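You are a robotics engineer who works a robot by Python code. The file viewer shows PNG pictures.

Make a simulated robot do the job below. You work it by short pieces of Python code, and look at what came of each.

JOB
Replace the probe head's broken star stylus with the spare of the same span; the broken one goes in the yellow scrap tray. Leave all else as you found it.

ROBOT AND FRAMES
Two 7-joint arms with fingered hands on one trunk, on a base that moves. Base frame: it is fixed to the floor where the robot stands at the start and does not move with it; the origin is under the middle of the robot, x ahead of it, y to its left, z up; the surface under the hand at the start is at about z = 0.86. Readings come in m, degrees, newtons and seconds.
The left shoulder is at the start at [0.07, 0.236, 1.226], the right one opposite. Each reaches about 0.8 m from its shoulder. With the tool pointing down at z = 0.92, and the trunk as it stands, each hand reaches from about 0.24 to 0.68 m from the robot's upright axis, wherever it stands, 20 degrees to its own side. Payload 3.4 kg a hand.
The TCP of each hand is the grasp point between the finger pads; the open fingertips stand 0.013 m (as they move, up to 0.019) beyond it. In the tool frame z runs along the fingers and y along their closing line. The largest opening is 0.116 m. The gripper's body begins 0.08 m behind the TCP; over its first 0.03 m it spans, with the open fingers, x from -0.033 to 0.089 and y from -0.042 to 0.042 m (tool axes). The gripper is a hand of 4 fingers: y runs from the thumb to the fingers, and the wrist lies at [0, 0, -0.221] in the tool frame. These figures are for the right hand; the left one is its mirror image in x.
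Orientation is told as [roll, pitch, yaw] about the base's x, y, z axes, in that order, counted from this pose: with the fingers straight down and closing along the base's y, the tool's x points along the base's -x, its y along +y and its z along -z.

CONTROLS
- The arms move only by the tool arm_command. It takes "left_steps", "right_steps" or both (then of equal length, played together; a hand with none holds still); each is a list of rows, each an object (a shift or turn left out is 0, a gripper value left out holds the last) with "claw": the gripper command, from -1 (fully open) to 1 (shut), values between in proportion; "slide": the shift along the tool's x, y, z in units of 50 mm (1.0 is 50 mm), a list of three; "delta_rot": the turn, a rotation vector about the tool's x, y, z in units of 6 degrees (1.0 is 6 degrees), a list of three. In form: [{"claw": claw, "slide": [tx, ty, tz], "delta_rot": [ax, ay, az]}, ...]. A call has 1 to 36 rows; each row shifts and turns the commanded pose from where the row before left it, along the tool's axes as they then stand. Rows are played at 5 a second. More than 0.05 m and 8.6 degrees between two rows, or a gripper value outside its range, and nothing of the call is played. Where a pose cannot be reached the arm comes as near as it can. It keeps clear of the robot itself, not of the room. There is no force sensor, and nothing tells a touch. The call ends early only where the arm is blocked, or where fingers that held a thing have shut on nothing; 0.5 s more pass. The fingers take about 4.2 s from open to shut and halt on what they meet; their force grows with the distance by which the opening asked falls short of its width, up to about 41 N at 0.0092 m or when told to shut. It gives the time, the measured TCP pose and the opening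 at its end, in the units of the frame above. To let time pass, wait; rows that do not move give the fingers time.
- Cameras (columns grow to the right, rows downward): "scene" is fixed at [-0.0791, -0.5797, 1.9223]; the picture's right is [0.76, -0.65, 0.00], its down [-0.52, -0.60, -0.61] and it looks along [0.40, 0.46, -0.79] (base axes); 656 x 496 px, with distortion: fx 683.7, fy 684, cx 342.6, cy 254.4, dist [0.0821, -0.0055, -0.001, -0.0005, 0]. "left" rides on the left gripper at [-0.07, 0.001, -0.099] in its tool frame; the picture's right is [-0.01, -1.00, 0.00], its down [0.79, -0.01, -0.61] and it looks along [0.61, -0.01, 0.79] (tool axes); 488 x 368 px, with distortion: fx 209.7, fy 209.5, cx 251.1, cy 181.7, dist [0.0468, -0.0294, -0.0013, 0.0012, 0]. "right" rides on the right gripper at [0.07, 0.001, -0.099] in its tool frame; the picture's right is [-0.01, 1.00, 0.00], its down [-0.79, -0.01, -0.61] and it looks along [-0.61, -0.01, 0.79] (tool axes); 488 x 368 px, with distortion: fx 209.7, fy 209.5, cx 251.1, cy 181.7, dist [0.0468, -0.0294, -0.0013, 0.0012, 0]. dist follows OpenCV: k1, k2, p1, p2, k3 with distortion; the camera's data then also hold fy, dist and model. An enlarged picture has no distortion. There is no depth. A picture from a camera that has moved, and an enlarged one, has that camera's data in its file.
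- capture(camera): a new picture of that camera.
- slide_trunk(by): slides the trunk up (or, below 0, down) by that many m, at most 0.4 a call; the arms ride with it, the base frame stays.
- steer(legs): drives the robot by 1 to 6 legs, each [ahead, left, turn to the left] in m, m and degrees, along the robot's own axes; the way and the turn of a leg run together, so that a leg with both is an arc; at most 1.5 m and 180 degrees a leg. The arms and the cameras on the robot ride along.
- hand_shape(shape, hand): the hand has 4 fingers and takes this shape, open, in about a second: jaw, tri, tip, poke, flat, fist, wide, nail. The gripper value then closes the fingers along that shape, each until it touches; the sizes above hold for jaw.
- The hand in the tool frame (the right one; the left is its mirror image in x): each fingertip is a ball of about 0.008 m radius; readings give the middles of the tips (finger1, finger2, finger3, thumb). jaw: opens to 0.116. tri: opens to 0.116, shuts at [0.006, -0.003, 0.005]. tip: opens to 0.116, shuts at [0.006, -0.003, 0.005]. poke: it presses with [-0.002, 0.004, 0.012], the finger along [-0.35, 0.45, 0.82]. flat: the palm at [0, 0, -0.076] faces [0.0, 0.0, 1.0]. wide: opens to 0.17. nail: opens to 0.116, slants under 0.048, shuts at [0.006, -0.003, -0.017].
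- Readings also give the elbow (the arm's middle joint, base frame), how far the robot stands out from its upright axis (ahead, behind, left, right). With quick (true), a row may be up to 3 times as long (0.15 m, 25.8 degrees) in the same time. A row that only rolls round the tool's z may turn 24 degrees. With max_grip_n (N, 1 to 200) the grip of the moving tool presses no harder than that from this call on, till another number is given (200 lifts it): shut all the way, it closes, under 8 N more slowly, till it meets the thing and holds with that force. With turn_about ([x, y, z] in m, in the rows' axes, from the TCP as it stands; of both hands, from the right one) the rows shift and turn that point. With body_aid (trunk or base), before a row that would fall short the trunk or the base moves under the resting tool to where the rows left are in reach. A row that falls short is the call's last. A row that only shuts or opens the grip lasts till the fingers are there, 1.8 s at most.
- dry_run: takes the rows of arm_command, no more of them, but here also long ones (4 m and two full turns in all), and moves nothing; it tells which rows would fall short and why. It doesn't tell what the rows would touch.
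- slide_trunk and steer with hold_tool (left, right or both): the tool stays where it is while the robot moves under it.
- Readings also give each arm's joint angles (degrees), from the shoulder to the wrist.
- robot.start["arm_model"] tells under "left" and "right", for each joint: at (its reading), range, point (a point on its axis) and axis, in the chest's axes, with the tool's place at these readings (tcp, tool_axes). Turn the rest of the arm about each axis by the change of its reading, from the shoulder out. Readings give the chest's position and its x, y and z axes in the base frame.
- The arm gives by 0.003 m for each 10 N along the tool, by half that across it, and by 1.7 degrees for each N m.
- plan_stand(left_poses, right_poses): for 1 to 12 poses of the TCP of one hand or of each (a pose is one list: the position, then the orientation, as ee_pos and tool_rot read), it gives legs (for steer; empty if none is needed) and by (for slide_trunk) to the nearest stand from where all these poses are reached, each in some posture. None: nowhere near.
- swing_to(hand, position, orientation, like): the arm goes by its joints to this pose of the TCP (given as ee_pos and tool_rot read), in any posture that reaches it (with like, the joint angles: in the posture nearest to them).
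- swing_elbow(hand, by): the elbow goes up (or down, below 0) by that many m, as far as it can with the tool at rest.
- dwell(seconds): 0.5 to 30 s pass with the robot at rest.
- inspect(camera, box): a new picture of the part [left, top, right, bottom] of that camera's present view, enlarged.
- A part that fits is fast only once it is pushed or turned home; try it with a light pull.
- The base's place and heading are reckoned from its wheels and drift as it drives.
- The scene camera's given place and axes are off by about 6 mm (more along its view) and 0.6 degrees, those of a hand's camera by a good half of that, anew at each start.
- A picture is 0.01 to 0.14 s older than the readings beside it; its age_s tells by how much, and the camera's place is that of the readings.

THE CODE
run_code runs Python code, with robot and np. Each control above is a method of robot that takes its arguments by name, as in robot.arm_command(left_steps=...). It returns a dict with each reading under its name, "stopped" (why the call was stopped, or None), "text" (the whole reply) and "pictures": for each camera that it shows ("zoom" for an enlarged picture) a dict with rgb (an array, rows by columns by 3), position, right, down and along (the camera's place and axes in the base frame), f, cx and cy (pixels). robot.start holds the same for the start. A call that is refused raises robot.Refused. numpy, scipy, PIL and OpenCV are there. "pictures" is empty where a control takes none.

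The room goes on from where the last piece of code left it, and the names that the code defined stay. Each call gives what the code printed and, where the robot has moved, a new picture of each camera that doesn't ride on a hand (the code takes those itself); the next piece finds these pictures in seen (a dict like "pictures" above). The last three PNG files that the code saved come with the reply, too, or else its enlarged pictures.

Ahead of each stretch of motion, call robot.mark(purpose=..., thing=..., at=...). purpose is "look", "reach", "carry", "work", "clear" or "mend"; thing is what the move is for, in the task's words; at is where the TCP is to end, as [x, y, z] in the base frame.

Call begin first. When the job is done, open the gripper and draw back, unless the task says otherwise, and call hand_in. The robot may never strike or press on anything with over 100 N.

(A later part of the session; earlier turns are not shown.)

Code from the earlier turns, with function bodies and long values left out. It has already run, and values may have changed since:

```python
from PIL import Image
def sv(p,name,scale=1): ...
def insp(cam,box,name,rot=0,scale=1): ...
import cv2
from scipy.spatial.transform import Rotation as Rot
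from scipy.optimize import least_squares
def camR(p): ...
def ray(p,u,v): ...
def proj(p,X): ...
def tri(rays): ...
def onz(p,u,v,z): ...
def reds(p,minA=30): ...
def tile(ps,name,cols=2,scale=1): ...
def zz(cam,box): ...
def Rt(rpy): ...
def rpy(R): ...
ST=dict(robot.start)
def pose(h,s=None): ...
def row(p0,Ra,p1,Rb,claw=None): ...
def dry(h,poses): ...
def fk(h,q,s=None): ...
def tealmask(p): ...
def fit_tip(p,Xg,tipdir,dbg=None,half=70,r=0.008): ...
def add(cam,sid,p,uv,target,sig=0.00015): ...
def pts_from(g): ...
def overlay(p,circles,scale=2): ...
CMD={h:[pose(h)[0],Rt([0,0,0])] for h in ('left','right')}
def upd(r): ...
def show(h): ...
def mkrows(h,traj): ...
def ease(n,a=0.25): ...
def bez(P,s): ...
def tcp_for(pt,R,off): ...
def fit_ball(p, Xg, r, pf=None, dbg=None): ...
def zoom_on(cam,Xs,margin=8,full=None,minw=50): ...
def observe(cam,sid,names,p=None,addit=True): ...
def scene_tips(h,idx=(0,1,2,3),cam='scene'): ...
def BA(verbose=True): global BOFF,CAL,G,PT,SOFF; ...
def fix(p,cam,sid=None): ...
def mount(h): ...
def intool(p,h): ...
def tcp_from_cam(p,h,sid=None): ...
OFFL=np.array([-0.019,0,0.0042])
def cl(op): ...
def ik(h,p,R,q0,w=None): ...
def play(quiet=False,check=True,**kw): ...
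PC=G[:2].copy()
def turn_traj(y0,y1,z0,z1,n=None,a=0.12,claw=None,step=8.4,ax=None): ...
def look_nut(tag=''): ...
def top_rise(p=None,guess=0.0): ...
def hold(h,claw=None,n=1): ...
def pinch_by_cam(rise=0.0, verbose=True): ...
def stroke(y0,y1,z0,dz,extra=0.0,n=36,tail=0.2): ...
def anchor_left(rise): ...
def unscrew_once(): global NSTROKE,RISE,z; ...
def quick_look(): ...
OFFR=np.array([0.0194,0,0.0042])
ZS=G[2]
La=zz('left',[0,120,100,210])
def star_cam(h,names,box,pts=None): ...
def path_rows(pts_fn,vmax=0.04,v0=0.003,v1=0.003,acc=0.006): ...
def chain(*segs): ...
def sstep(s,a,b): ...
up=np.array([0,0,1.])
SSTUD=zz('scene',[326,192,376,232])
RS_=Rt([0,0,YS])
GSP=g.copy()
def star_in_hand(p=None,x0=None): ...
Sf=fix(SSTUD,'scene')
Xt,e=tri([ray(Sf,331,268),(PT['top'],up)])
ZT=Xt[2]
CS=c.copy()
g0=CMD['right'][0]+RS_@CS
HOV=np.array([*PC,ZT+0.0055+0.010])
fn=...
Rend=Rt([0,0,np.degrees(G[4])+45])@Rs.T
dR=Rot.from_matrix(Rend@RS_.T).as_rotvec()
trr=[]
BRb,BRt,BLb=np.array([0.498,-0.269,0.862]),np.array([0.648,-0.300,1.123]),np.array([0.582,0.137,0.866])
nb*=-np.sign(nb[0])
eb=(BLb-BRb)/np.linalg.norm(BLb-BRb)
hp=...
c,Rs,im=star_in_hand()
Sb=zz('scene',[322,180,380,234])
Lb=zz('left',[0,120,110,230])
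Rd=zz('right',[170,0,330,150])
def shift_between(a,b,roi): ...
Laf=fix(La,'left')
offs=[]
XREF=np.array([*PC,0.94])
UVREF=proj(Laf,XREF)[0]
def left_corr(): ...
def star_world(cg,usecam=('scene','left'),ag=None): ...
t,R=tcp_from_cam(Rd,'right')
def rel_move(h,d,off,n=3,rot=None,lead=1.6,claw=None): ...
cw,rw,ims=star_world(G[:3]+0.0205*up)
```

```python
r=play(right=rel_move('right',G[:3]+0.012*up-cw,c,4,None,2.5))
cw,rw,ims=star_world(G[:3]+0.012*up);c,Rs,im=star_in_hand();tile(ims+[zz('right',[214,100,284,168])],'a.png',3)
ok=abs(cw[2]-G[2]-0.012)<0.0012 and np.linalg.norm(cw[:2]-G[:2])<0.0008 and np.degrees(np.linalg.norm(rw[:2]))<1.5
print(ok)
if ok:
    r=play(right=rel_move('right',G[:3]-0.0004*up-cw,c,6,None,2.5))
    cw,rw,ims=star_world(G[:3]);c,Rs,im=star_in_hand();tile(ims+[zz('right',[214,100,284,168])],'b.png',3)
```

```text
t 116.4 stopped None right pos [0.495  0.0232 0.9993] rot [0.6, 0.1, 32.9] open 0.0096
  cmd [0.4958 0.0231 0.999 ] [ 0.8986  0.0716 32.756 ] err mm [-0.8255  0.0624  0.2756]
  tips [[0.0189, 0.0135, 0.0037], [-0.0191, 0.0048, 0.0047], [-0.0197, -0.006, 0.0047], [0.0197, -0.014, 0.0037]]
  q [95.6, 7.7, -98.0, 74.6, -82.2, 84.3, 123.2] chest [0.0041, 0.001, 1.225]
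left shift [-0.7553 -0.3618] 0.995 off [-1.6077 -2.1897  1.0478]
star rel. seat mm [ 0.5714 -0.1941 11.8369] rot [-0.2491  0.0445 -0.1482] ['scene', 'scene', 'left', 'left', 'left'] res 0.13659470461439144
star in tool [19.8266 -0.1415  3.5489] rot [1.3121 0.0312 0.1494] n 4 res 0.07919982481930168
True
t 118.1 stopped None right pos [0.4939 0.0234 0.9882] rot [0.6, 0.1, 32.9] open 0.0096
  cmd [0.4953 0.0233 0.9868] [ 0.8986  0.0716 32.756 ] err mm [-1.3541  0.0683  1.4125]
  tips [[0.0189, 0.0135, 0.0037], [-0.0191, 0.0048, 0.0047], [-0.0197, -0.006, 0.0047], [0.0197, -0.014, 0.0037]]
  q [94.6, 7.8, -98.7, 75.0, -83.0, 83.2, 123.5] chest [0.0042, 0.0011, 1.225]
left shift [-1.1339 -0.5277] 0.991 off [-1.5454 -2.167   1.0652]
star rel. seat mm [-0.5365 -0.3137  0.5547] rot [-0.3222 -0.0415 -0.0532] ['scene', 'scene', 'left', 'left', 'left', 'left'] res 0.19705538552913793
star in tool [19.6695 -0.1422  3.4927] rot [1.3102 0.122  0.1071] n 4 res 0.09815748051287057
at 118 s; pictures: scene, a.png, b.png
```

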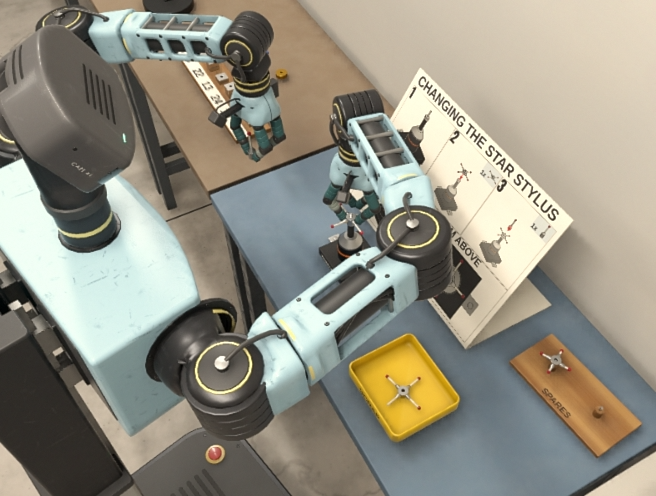

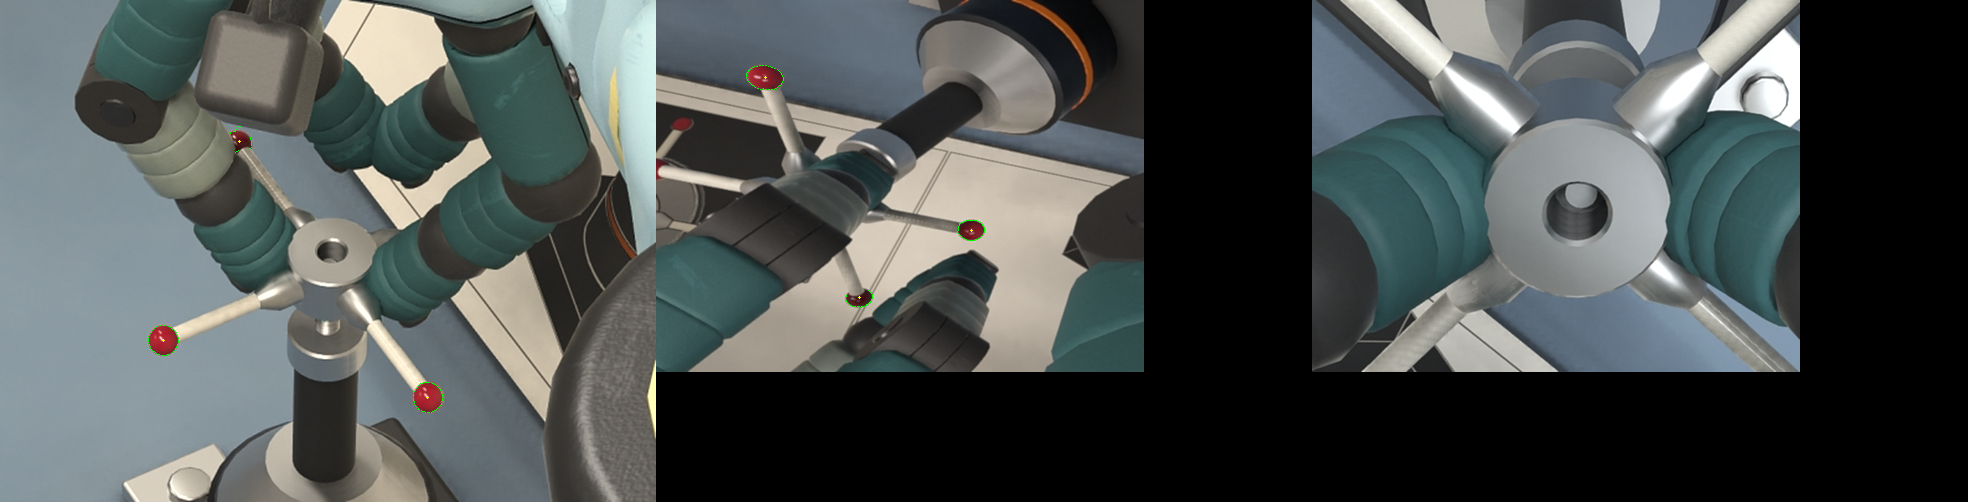

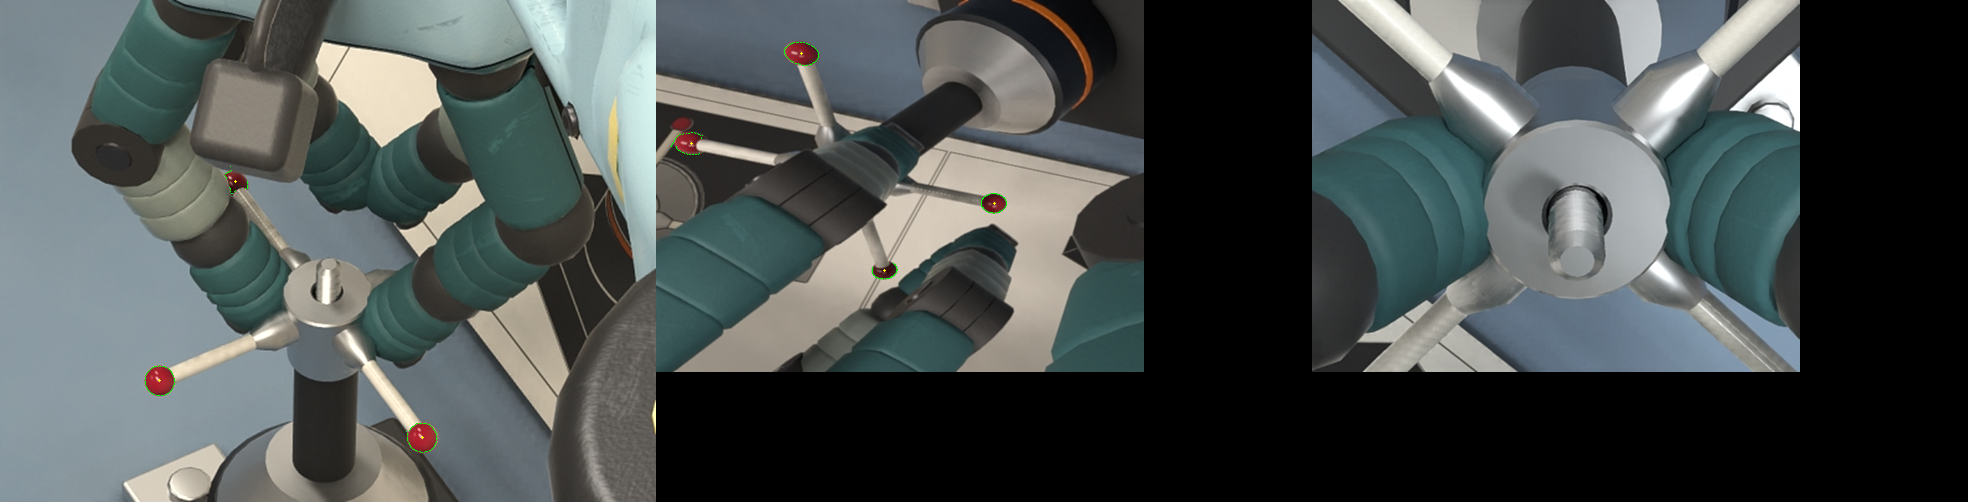

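```python
robot.mark(purpose='work',thing='press the spare star stylus onto its seat',at=[float(x) for x in CMD['right'][0]-0.0015*up])
r=play(right=rel_move('right',[0.0003,0.0002,-0.0015],c,2,None,2.5),quiet=True)
cw,rw,ims=star_world(G[:3])
robot.mark(purpose='clear',thing='spare star stylus',at=[float(x) for x in CMD['right'][0]])
r=play(right=hold('right',cl(0.024)))
cw,rw,ims=star_world(G[:3]);star_in_hand();tile(ims+[zz('right',[170,60,330,190])],'a.png',3)
Ln=zz('left',[215,115,290,228]);sv(Ln,'b.png',2)
```

```text
left shift [-0.8733  0.2724] 0.988 off [-1.627  -2.1941  1.0404]
star rel. seat mm [-0.3445  0.1042  0.0703] rot [ 0.2399  0.1275 -0.132 ] ['scene', 'scene', 'left', 'left', 'left'] res 0.1478488230909833
t 120.5 stopped None right pos [0.4935 0.0224 0.9856] rot [0.6, 0.1, 32.9] open 0.0256
  cmd [0.4956 0.0235 0.9853] [ 0.8986  0.0716 32.756 ] err mm [-2.0541 -1.1317  0.3125]
  tips [[0.0186, 0.0202, 0.0045], [-0.0191, 0.0196, 0.0037], [-0.0185, -0.0191, 0.0047], [0.0189, -0.0197, 0.004]]
  q [94.4, 7.6, -98.8, 74.7, -83.1, 83.0, 123.4] chest [0.004, 0.001, 1.225]
left shift [-0.7683 -0.4495] 0.958 off [-1.5839 -2.2369  1.1052]
star rel. seat mm [-0.3607  0.1271  0.0773] rot [ 0.0755  0.0614 -0.1595] ['scene', 'scene', 'left', 'left', 'left'] res 0.1437994555531369
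star in tool [19.5841  0.1472  1.8292] rot [0.715  0.0432 0.0246] n 4 res 0.06383760317930573
at 120 s; pictures: scene, a.png, b.png
```

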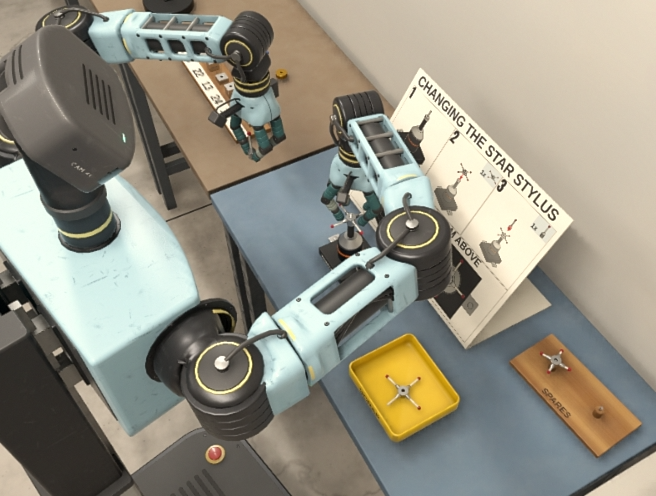

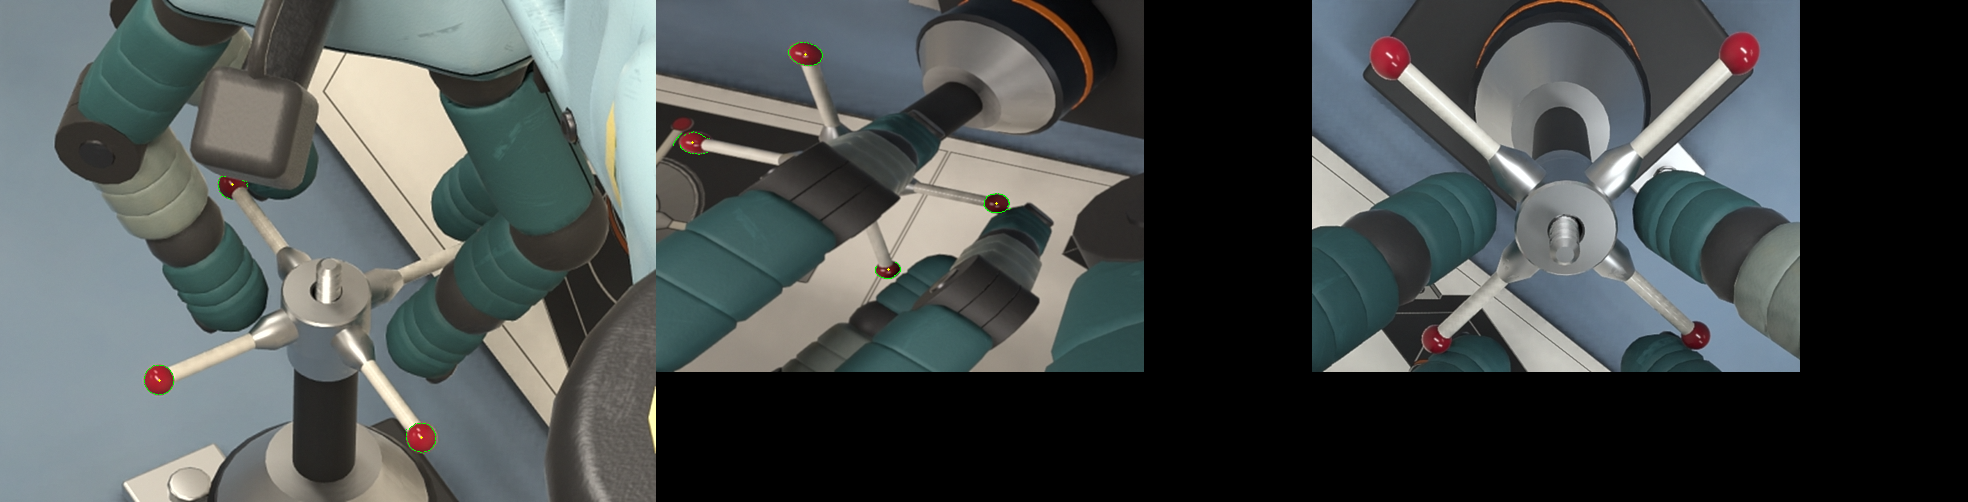

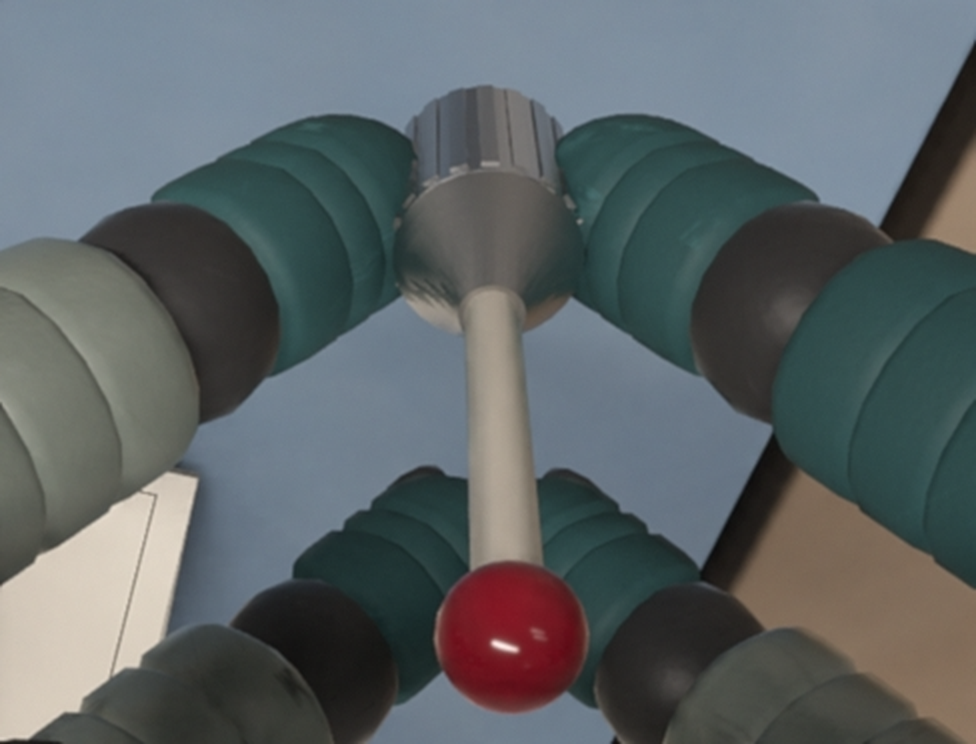

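```python
STAR_C=cw.copy()
Lt=intool(Ln,'left')
b=fit_ball(Ln,np.array([-0.019,0,-0.044]),0.004,Lt);print(b)
o,d=ray(Lt,*b[0]);D=np.linalg.norm(np.array([-0.019,0,-0.044])-o)*0.00393/b[1];print('ball by size',o+d*D)
def frame_from(a):
    a=a/np.linalg.norm(a);e1=np.cross([0,1,0],a);e1/=np.linalg.norm(e1);return np.array([e1,np.cross(a,e1),a]).T
def circ_res(p,ctr,a,r,uvs):
    out=[]
    for uv in uvs:
        o_,d_=ray(p,*uv);Xp=o_+d_*((ctr-o_)@a)/(d_@a);out.append(np.linalg.norm(Xp-ctr)-r)
    return out
h2=lambda L:[((u+.5)/2-.5,(v+.5)/2-.5) for u,v in L]
rim=h2([(395,258),(584,252),(490,166),(412,306),(450,331),(535,328),(570,298),(430,187),(548,186)])
bot=h2([(484,85),(448,92),(520,92),(420,110),(550,112)])
def f(x):
    a=np.array([x[1],x[2],1.]);a/=np.linalg.norm(a);Bc=o+d*x[0]
    return np.r_[circ_res(Lt,Bc+a*0.040,a,0.0075,rim),circ_res(Lt,Bc+a*0.056,a,0.0075,bot),0.2*(x[0]-D)]*1000
s=least_squares(f,[D,0,0],x_scale=[0.001,0.01,0.01]);print(s.x,s.fun)
NB=o+d*s.x[0];NA=np.array([s.x[1],s.x[2],1.]);NA/=np.linalg.norm(NA);NBOT=NB+0.0563*NA
print('ball',NB,'axis',np.degrees(NA[:2]),'bottom',NBOT)
Fm=frame_from(NA)
Image.fromarray(overlay(Lt,[(NB+0.04*NA,0.0075,(0,255,0),Fm),(NB+0.056*NA,0.0075,(255,0,0),Fm),(NB+0.032*NA,0.0023,(0,0,255),Fm)])).save('a.png')
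```

```text
(array([254.7373, 317.5176]), np.float64(0.003906455246140007), 67)
ball by size [-0.0189 -0.001  -0.0435]
[ 0.0757 -0.0051  0.0191] [-0.2838 -0.1965  0.3673 -0.1868 -0.2979 -0.1782 -0.1995  0.1136  0.0659 -0.2537 -0.1993 -0.2485 -0.1149 -0.1621  0.2749]
ball [-0.0179 -0.001  -0.0426] axis [-0.2936  1.0958] bottom [-0.0182  0.0001  0.0137]
at 120 s; pictures: a.png
```

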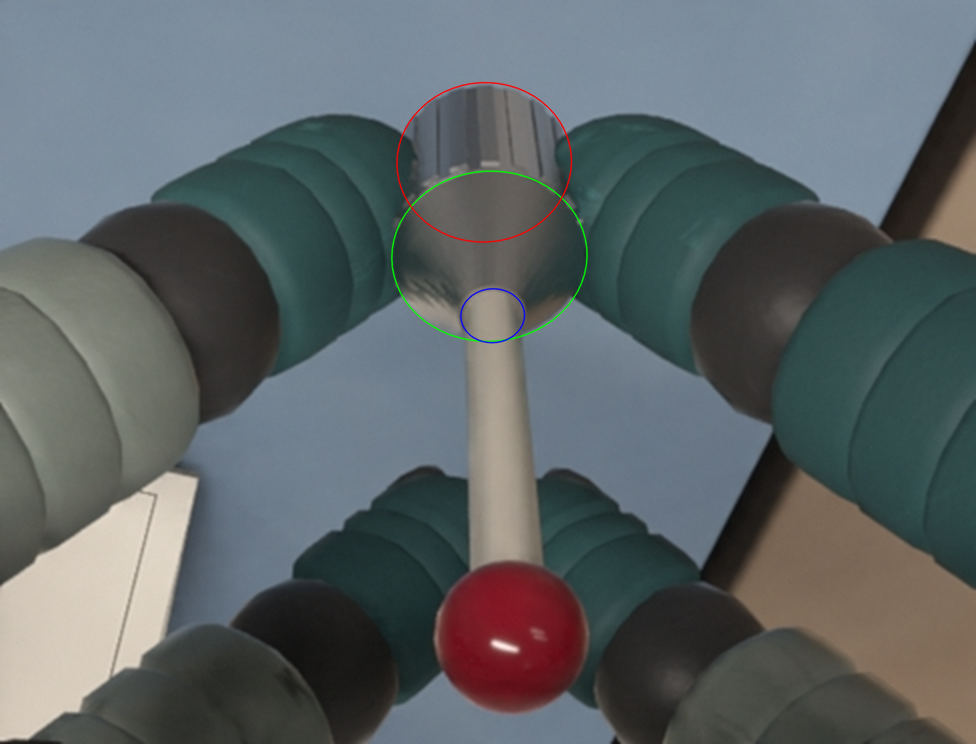

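```python
NA=np.array([0,0.0185,1.]);NA/=np.linalg.norm(NA);NB=np.array([-0.0187,-0.001,-0.0433]);NBOT=NB+0.0563*NA
def RLn(yaw,na=None):
    na=NA if na is None else na
    v=np.cross(na,[0,0,1.]);return Rt([0,0,yaw])@Rot.from_rotvec(v).as_matrix()
# present left pose, from its camera tied to the probe
Lp=zz('left',[0,120,100,210]);t,R=tcp_from_cam(Lp,'left');t=t+left_corr();print('left tcp',t,rpy(R),'reading',ST['left_ee_pos'],'tally',CMD['left'][0])
CMD['left']=[(t+CMD['left'][0])/2,Rt([0,-0.1,183.4])]
Rl0=CMD['left'][1];gl0=CMD['left'][0]+Rl0@NBOT;Rl1=RLn(183);dRl=Rot.from_matrix(Rl1@Rl0.T).as_rotvec()
HN=np.array([*PC,ZT+0.009])
Rr0=CMD['right'][1];gr0=CMD['right'][0]+Rr0@OFFR;RP=np.array([0.505,-0.225,1.15]);Rr1=Rt([0,0,10]);dRr=Rot.from_matrix(Rr1@Rr0.T).as_rotvec()
pr=path_rows(chain([gr0,gr0+0.028*up],[gr0+0.028*up,gr0+0.075*up,[0.49,-0.08,1.13],RP]),0.04,0.002,0.002,0.006)
pl=path_rows(chain([gl0,[0.45,0.08,1.06],HN+0.06*up,HN]),0.035,0.002,0.001,0.004)
dl=7;N=dl+len(pl);print(len(pr),len(pl),N)
pr+= [pr[-1]]*(N-len(pr));pl=[(gl0,0)]*dl+pl
trr=[];tl=[]
for i in range(N):
    p,s=pr[i];R=Rot.from_rotvec(dRr*sstep(s,0.15,1)).as_matrix()@Rr0
    trr.append((tcp_for(p,R,OFFR),R,cl(0.024)+(-1-cl(0.024))*np.clip((i-4)/(N-6),0,1)))
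    p,s=pl[i];R=Rot.from_rotvec(dRl*sstep(s,0,0.8)).as_matrix()@Rl0;tl.append((tcp_for(p,R,NBOT),R,None))
dm=min(np.linalg.norm((a[0]-b[0])[:2]) for a,b in zip(tl,trr));print('least hand distance',dm);assert dm>0.17
robot.mark(purpose='carry',thing='centre stylus back onto the stud (the right hand draws back)',at=[float(x) for x in tcp_for([*PC,ZT-0.004],Rl1,NBOT)])
r=play(left=tl,right=trr)
Sn=zz('scene',[320,172,384,236]);Ln2=zz('left',[185,55,325,228]);Pr=robot.capture(camera='right')['pictures']['right']
Rn=zoom_on('right',[HN+0.06*up,PT['xp'],PT['xm'],PT['ym']],8,Pr)
tile([Sn,Ln2,Pr,Rn],'a.png',2)
```

```text
left shift [-0.7531 -0.4592] 0.958 off [-1.5853 -2.2345  1.1021]
left tcp [0.4274 0.2063 1.0491] [   0.1738   -0.2806 -176.3659] reading [0.4274, 0.2058, 1.0484] tally [0.429  0.206  1.0492]
15 15 22
least hand distance 0.19464182846732786
t 126.3 stopped None left pos [0.496  0.0142 1.0194] rot [-1.0, -0.1, -176.8] open 0.0081
  cmd [0.4964 0.0144 1.0183] [  -1.0598    0.     -177.    ] err mm [-0.3898 -0.1685  1.0572]
  tips [[-0.0189, 0.0113, 0.0032], [0.0185, 0.0034, 0.0031], [0.0188, -0.0066, 0.0027], [-0.0185, -0.0112, 0.004]]
  q [86.1, 14.0, -81.9, 80.2, -95.4, 97.2, 158.8] chest [0.0029, -0.0008, 1.2268]
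t 126.3 stopped None right pos [ 0.5226 -0.2209  1.1545] rot [0.1, 0.0, 10.3] open 0.1155
  cmd [ 0.5241 -0.2216  1.1542] [ 0.  0. 10.] err mm [-1.5053  0.7312  0.3   ]
  tips [[0.019, 0.066, 0.0044], [-0.0194, 0.0659, 0.0053], [-0.0194, -0.066, 0.0051], [0.0186, -0.0656, 0.0056]]
  q [111.2, 41.3, -93.5, 81.8, -75.6, 102.5, 121.3] chest [0.0029, -0.0008, 1.2268]
at 126 s; pictures: scene, a.png
```

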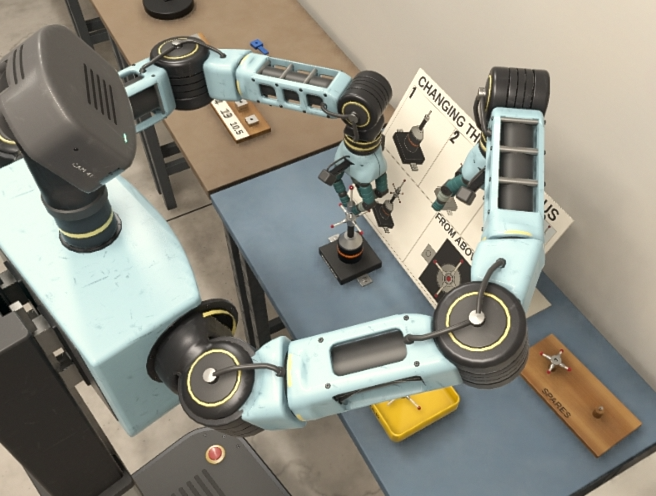

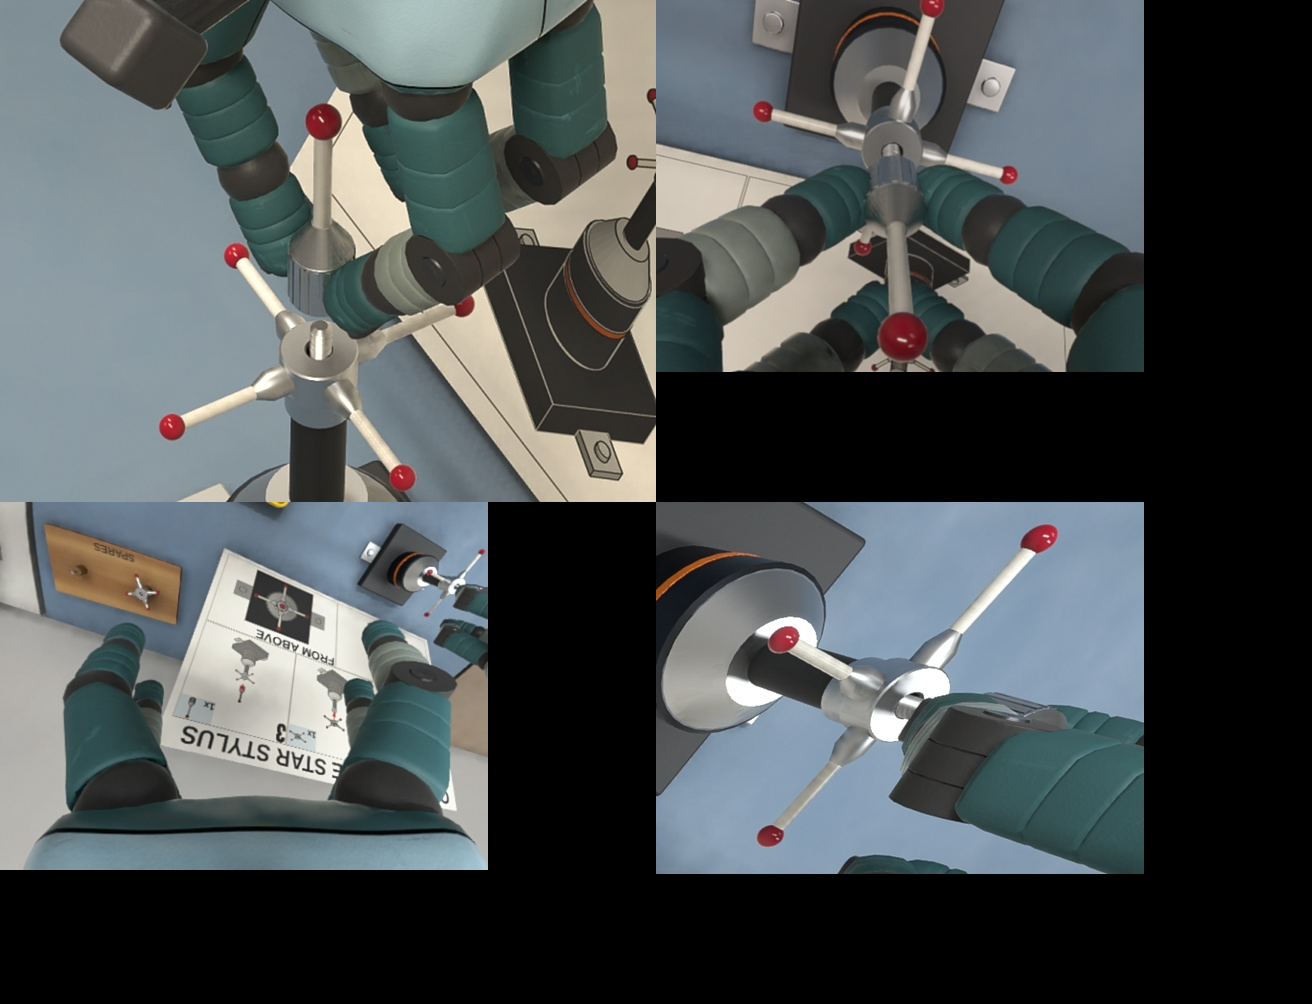

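```python
NEW={}
def update_star(verbose=True):
    p=zz('scene',[326,196,376,238]);pf=fix(p,'scene');ob=[]
    for i,n in enumerate(('xp','yp','xm','ym')):
        b=fit_ball(p,NEW.get(n,PT[n]),0.003,pf)
        if b and b[2]>46 and abs(b[1]-0.0029)<0.00015: ob.append((i,onz(pf,*b[0],G[2])))
    f=lambda x:np.concatenate([x[:2]+G[3]*np.array([np.cos(x[2]+i*np.pi/2),np.sin(x[2]+i*np.pi/2)])-X_[:2] for i,X_ in ob])*1000
    s=least_squares(f,[*PC,G[4]],x_scale=[.001,.001,.01]);x=s.x
    for i,n in enumerate(('xp','yp','xm','ym')): NEW[n]=np.r_[x[:2]+G[3]*np.array([np.cos(x[2]+i*np.pi/2),np.sin(x[2]+i*np.pi/2)]),G[2]]
    if verbose: print('star off mm',(x[:2]-PC)*1000,'turn',round(np.degrees(x[2]-G[4]),2),'n',len(ob),'res',round(np.abs(s.fun).max(),2))
    return np.degrees(x[2]-G[4])
update_star()
def left_true(p=None):
    p=p or zz('left',[180,45,330,228]);pf=fix(p,'left');rays=[]
    for n in NEW:
        b=fit_ball(p,NEW[n],0.003,pf)
        if b is None or b[2]<42 or abs(b[1]-0.0029)>0.0002: continue
        rays.append((NEW[n],ray(pf,*b[0])[1]))
    o,e=tri(rays);dc=o-pf['position'];t,R=tcp_from_cam(p,'left');pf['position']=o
    print('left corr',dc*1000,len(rays),np.round(np.array(e)*1000,2),'rpy',rpy(R))
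    return t+dc,R,dc,p,pf
def nut_world(draw=True):
    t,R,dc,p,pf=left_true();Bg=t+R@NB
    ps=zz('scene',[328,182,376,226]);psf=fix(ps,'scene')
    b1=fit_ball(p,Bg,0.004,pf);b2=fit_ball(ps,Bg,0.004,psf)
    Bw,e=tri([ray(pf,*b1[0]),ray(psf,*b2[0])])
    bw=t+R@NBOT
    print('ball tri rel mm',(Bw-PT['top'])*1000,np.round(e[0]*2000,2),'by model',(Bg-PT['top'])*1000,'in tool',R.T@(Bw-t)*1000,'bottom rel tip',(bw-[*PC,ZT])*1000)
    if draw:
        a=R@NA;Fm=frame_from(a);cs=[(Bw+0.04*a,0.0073,(0,255,0),Fm),(Bw+0.0563*a,0.0073,(255,0,0),Fm),([*PC,ZT],0.0015,(0,0,255)),([*PC,G[2]+0.0055],0.0025,(0,0,255))]
        pl_=zz('left',[226,108,278,172]);plf=fix(pl_,'left');plf['position']=plf['position']+dc
        tile([overlay(psf,cs)[:,300:1000],overlay(plf,cs,3)[:1004,300:1150]],'a.png')
    return t,R,Bw
t,R,Bw=nut_world()
```

```text
star off mm [-0.3151  0.2376] turn -0.07 n 3 res 0.04
left corr [ 0.6717  1.5592 -0.8159] 4 [0.09 0.08 0.06 0.05] rpy [  -0.9645   -0.1456 -176.898 ]
ball tri rel mm [-0.6007  0.3066 18.9943] 0.08 by model [ 0.0216  0.402  18.2422] in tool [-19.3285  -0.951  -44.0515] bottom rel tip [-0.1162  0.3007  9.8262]
at 126 s; pictures: a.png
```

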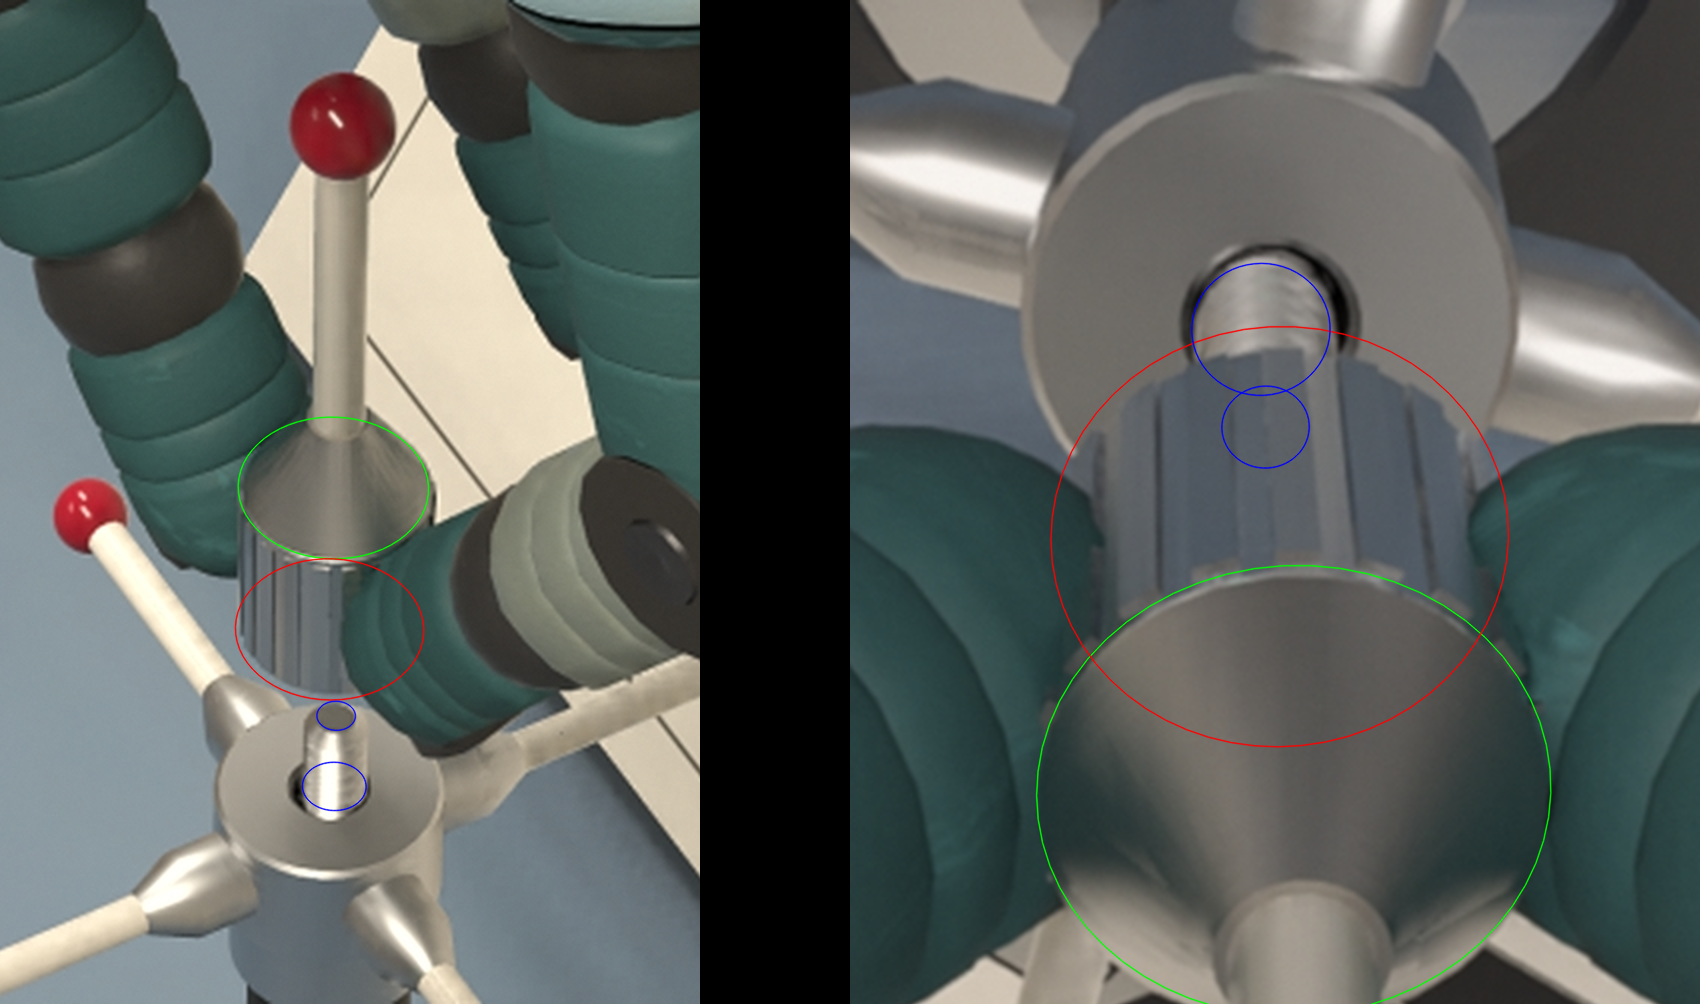

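```python
NB=R.T@(Bw-t);NBOT=NB+0.0563*NA+[0.0003,0,0];NA=(NBOT-NB)/np.linalg.norm(NBOT-NB)
bw=t+R@NBOT
r=play(left=rel_move('left',[PC[0]-bw[0],PC[1]-bw[1],0.0075-(Bw[2]-PT['top'][2])],NBOT,5,None,1.8))
t,R,Bw=nut_world();bw=t+R@NBOT
ok=np.linalg.norm(bw[:2]-PC)<0.0007 and np.linalg.norm(R.T@(Bw-t)-NB)<0.0006
print(ok)
if ok:
    r=play(left=rel_move('left',[(PC[0]-bw[0])*0.7,(PC[1]-bw[1])*0.7,0.0022-(Bw[2]-PT['top'][2])],NBOT,4,None,1.8))
    t,R,Bw=nut_world();print(top_rise(guess=0.003))
```

```text
t 127.9 stopped None left pos [0.495  0.0116 1.0077] rot [-1.0, -0.1, -176.8] open 0.0081
  cmd [0.4968 0.0141 1.0068] [  -1.0598    0.     -177.    ] err mm [-1.8289 -2.547   0.8515]
  tips [[-0.0189, 0.0113, 0.0032], [0.0185, 0.0034, 0.0031], [0.0188, -0.0066, 0.0027], [-0.0185, -0.0112, 0.004]]
  q [85.0, 14.1, -82.7, 80.3, -96.2, 96.0, 158.8] chest [0.0029, -0.0009, 1.2268]
left corr [1.0902 0.6749 0.1058] 2 [0.02 0.02] rpy [  -1.0044   -0.228  -176.7858]
ball tri rel mm [-0.9153 -0.0719  7.1059] 0.01 by model [-0.7727 -0.0445  7.0442] in tool [-19.4726  -0.9328 -44.113 ] bottom rel tip [-0.6939 -0.0947 -1.3727]
False
at 128 s; pictures: scene, a.png
```

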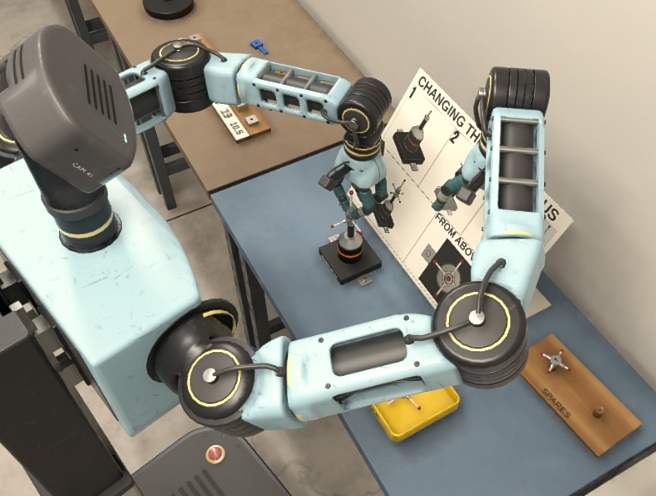

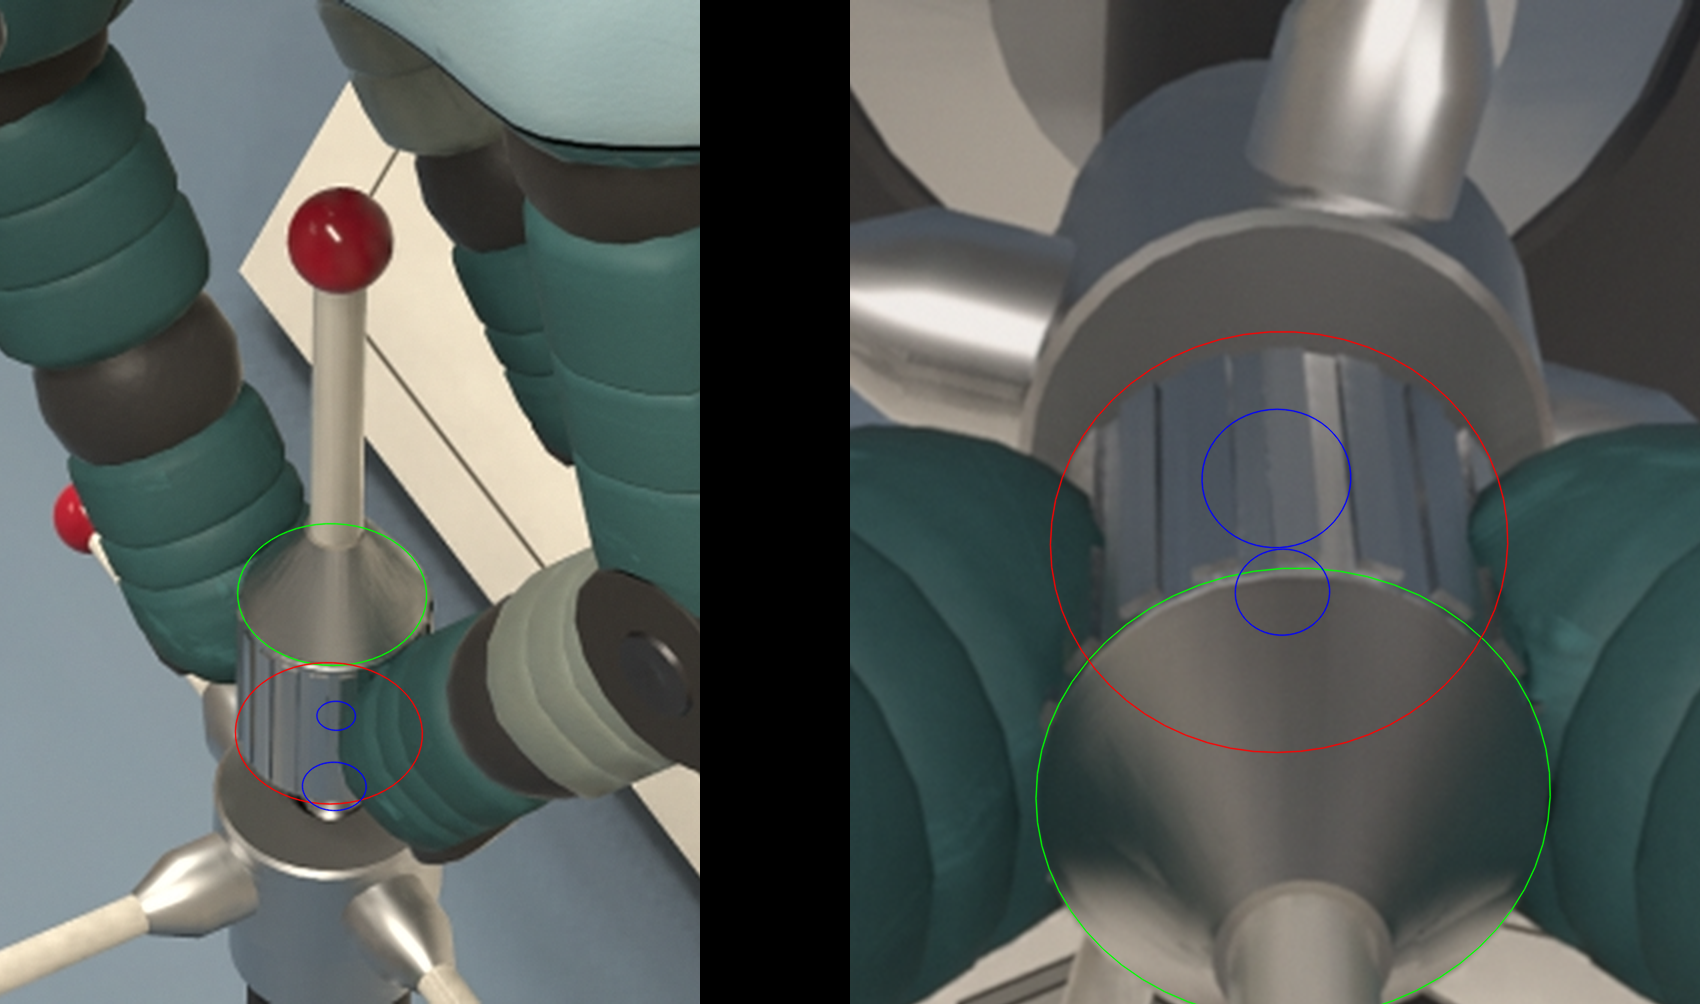

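```python
r=play(left=rel_move('left',[0.0007,0.0001,0.0022-(Bw[2]-PT['top'][2])],NBOT,4,None,3))
t,R,Bw=nut_world();print(top_rise(guess=0.003));update_star()
```

```text
t 129.3 stopped None left pos [0.4958 0.0131 1.0036] rot [-1.0, -0.2, -176.9] open 0.0081
  cmd [0.4975 0.0142 1.0019] [  -1.0598    0.     -177.    ] err mm [-1.7289 -1.147   1.6574]
  tips [[-0.0189, 0.0113, 0.0032], [0.0185, 0.0034, 0.0031], [0.0188, -0.0066, 0.0027], [-0.0185, -0.0112, 0.004]]
  q [84.7, 13.9, -82.9, 79.8, -96.5, 95.6, 158.4] chest [0.0041, -0.0003, 1.2264]
left corr [ 1.4284 -0.5163  0.1241] 2 [0.04 0.04] rpy [  -0.9375   -0.2319 -176.7883]
ball tri rel mm [0.1019 0.0836 3.041 ] 0.03 by model [-0.0345  0.2979  3.0567] in tool [-19.2043  -0.7292 -44.0399] bottom rel tip [ 0.0442  0.1819 -5.3601]
(np.float64(3.27), 0.02, 71)
star off mm [-0.3507  0.2662] turn 0.01 n 2 res 0.0
at 129 s; pictures: scene, a.png
```

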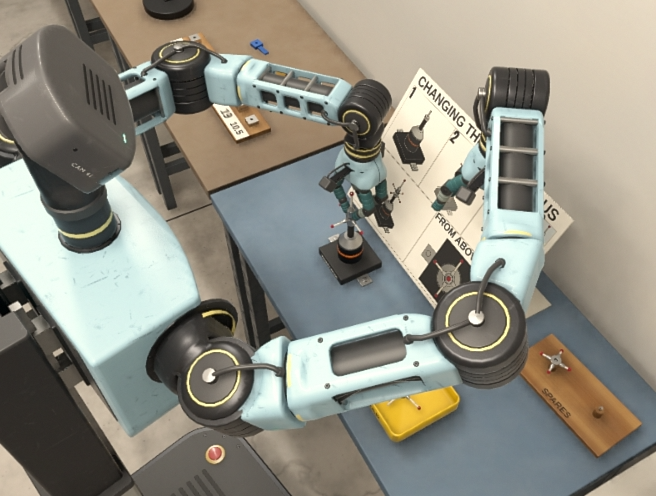

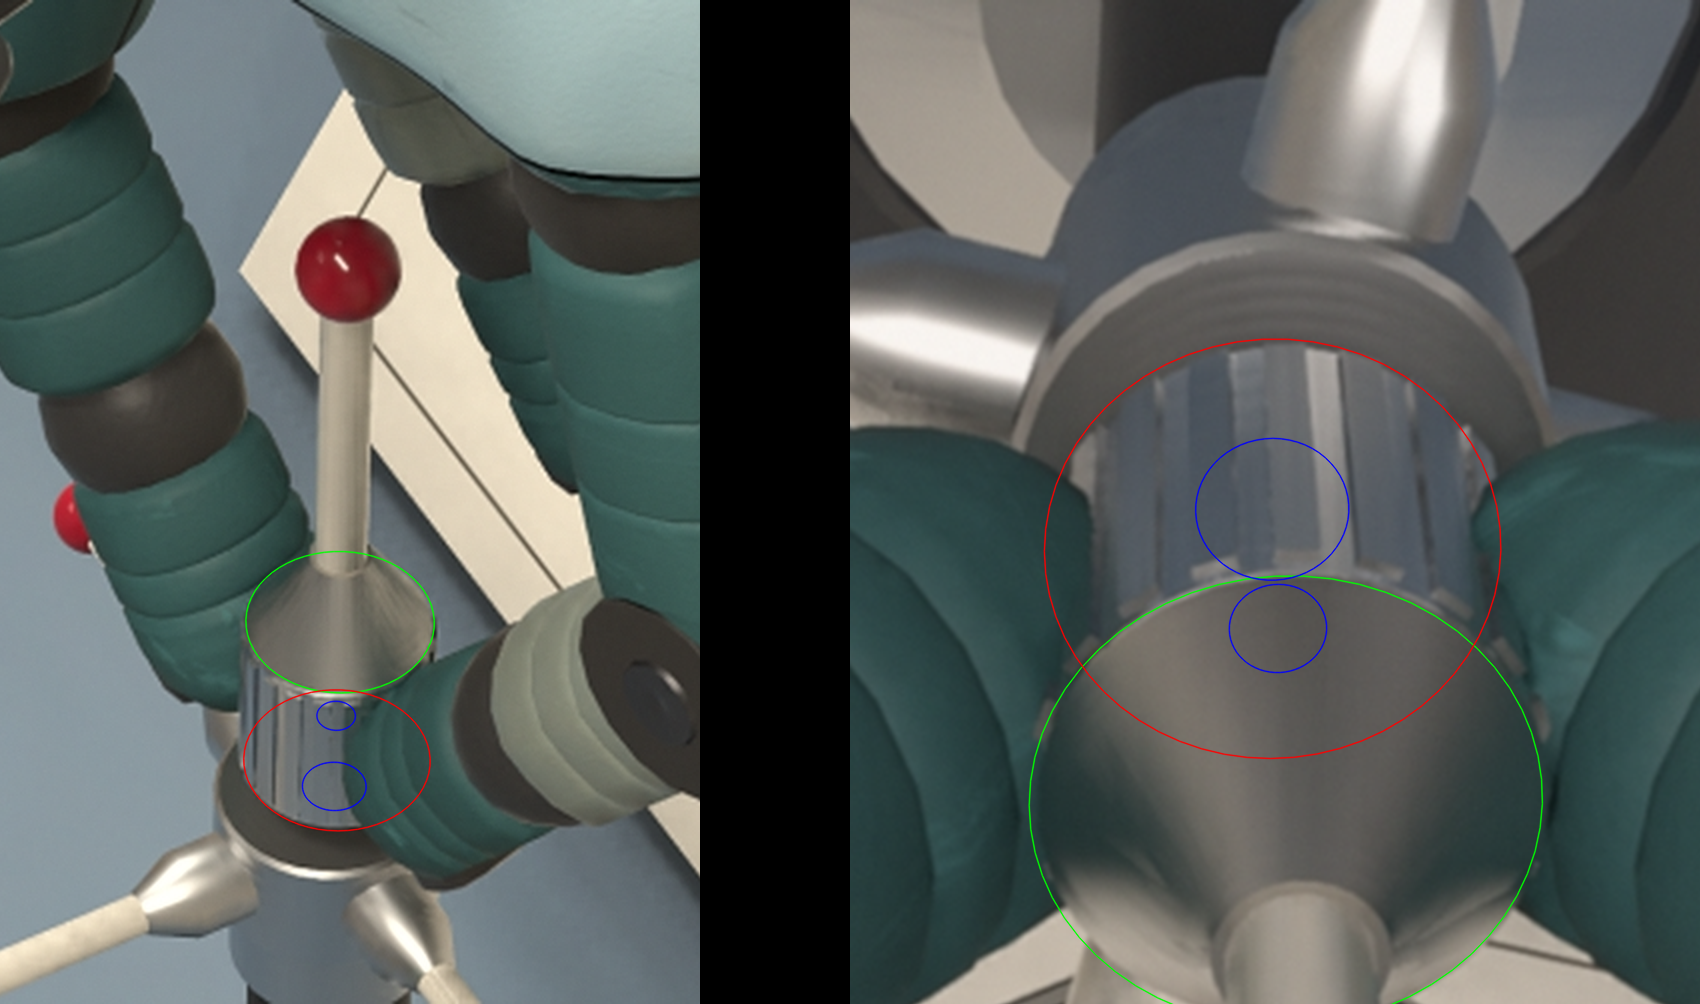

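```python
def screw_traj(deg,dz,off,pre=0.0,n=None):
    p,R0_=CMD['left'];g=p+R0_@off;n=n or int(np.ceil(abs(deg)/8.55));out=[]
    for i in range(1,n+1):
        s=i/n;Rn=Rot.from_euler('z',deg*s,degrees=True).as_matrix()@R0_
        out.append((g+up*(dz*s+pre*min(1,i/3))-Rn@off,Rn,None))
    return out
NG=np.array([-0.0191,-0.0001,0.0042])
tr=screw_traj(-307,-0.0007,NG,-0.0004)
robot.mark(purpose='work',thing='screw the centre stylus on',at=[float(x) for x in tr[-1][0]])
r=play(left=tr)
print(top_rise(guess=0.0025));update_star();t,R,dc,p,pf=left_true();print('pinch',t+R@OFFL)
quick_look()
```

```text
t 137.1 stopped None left pos [0.4879 0.0292 1.0019] rot [-1.2, -0.3, -124.2] open 0.008
  cmd [0.4893 0.0292 1.0008] [  -1.0598    0.     -124.    ] err mm [-1.3736  0.0399  1.0574]
  tips [[-0.0189, 0.0113, 0.0032], [0.0185, 0.0034, 0.0031], [0.0188, -0.0066, 0.0027], [-0.0185, -0.0112, 0.004]]
  q [87.8, 18.0, -87.3, 84.0, -91.5, 92.5, -148.3] chest [0.0041, -0.0004, 1.2264]
(np.float64(2.5), 0.13, 46)
star off mm [-0.3474  0.2405] turn -0.04 n 3 res 0.02
left corr [ 1.1072  1.2035 -0.0878] 3 [0.08 0.08 0.15] rpy [  -1.1449   -0.4143 -124.1651]
pinch [0.4776 0.0137 0.9983]
at 137 s; pictures: scene, a.png
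```

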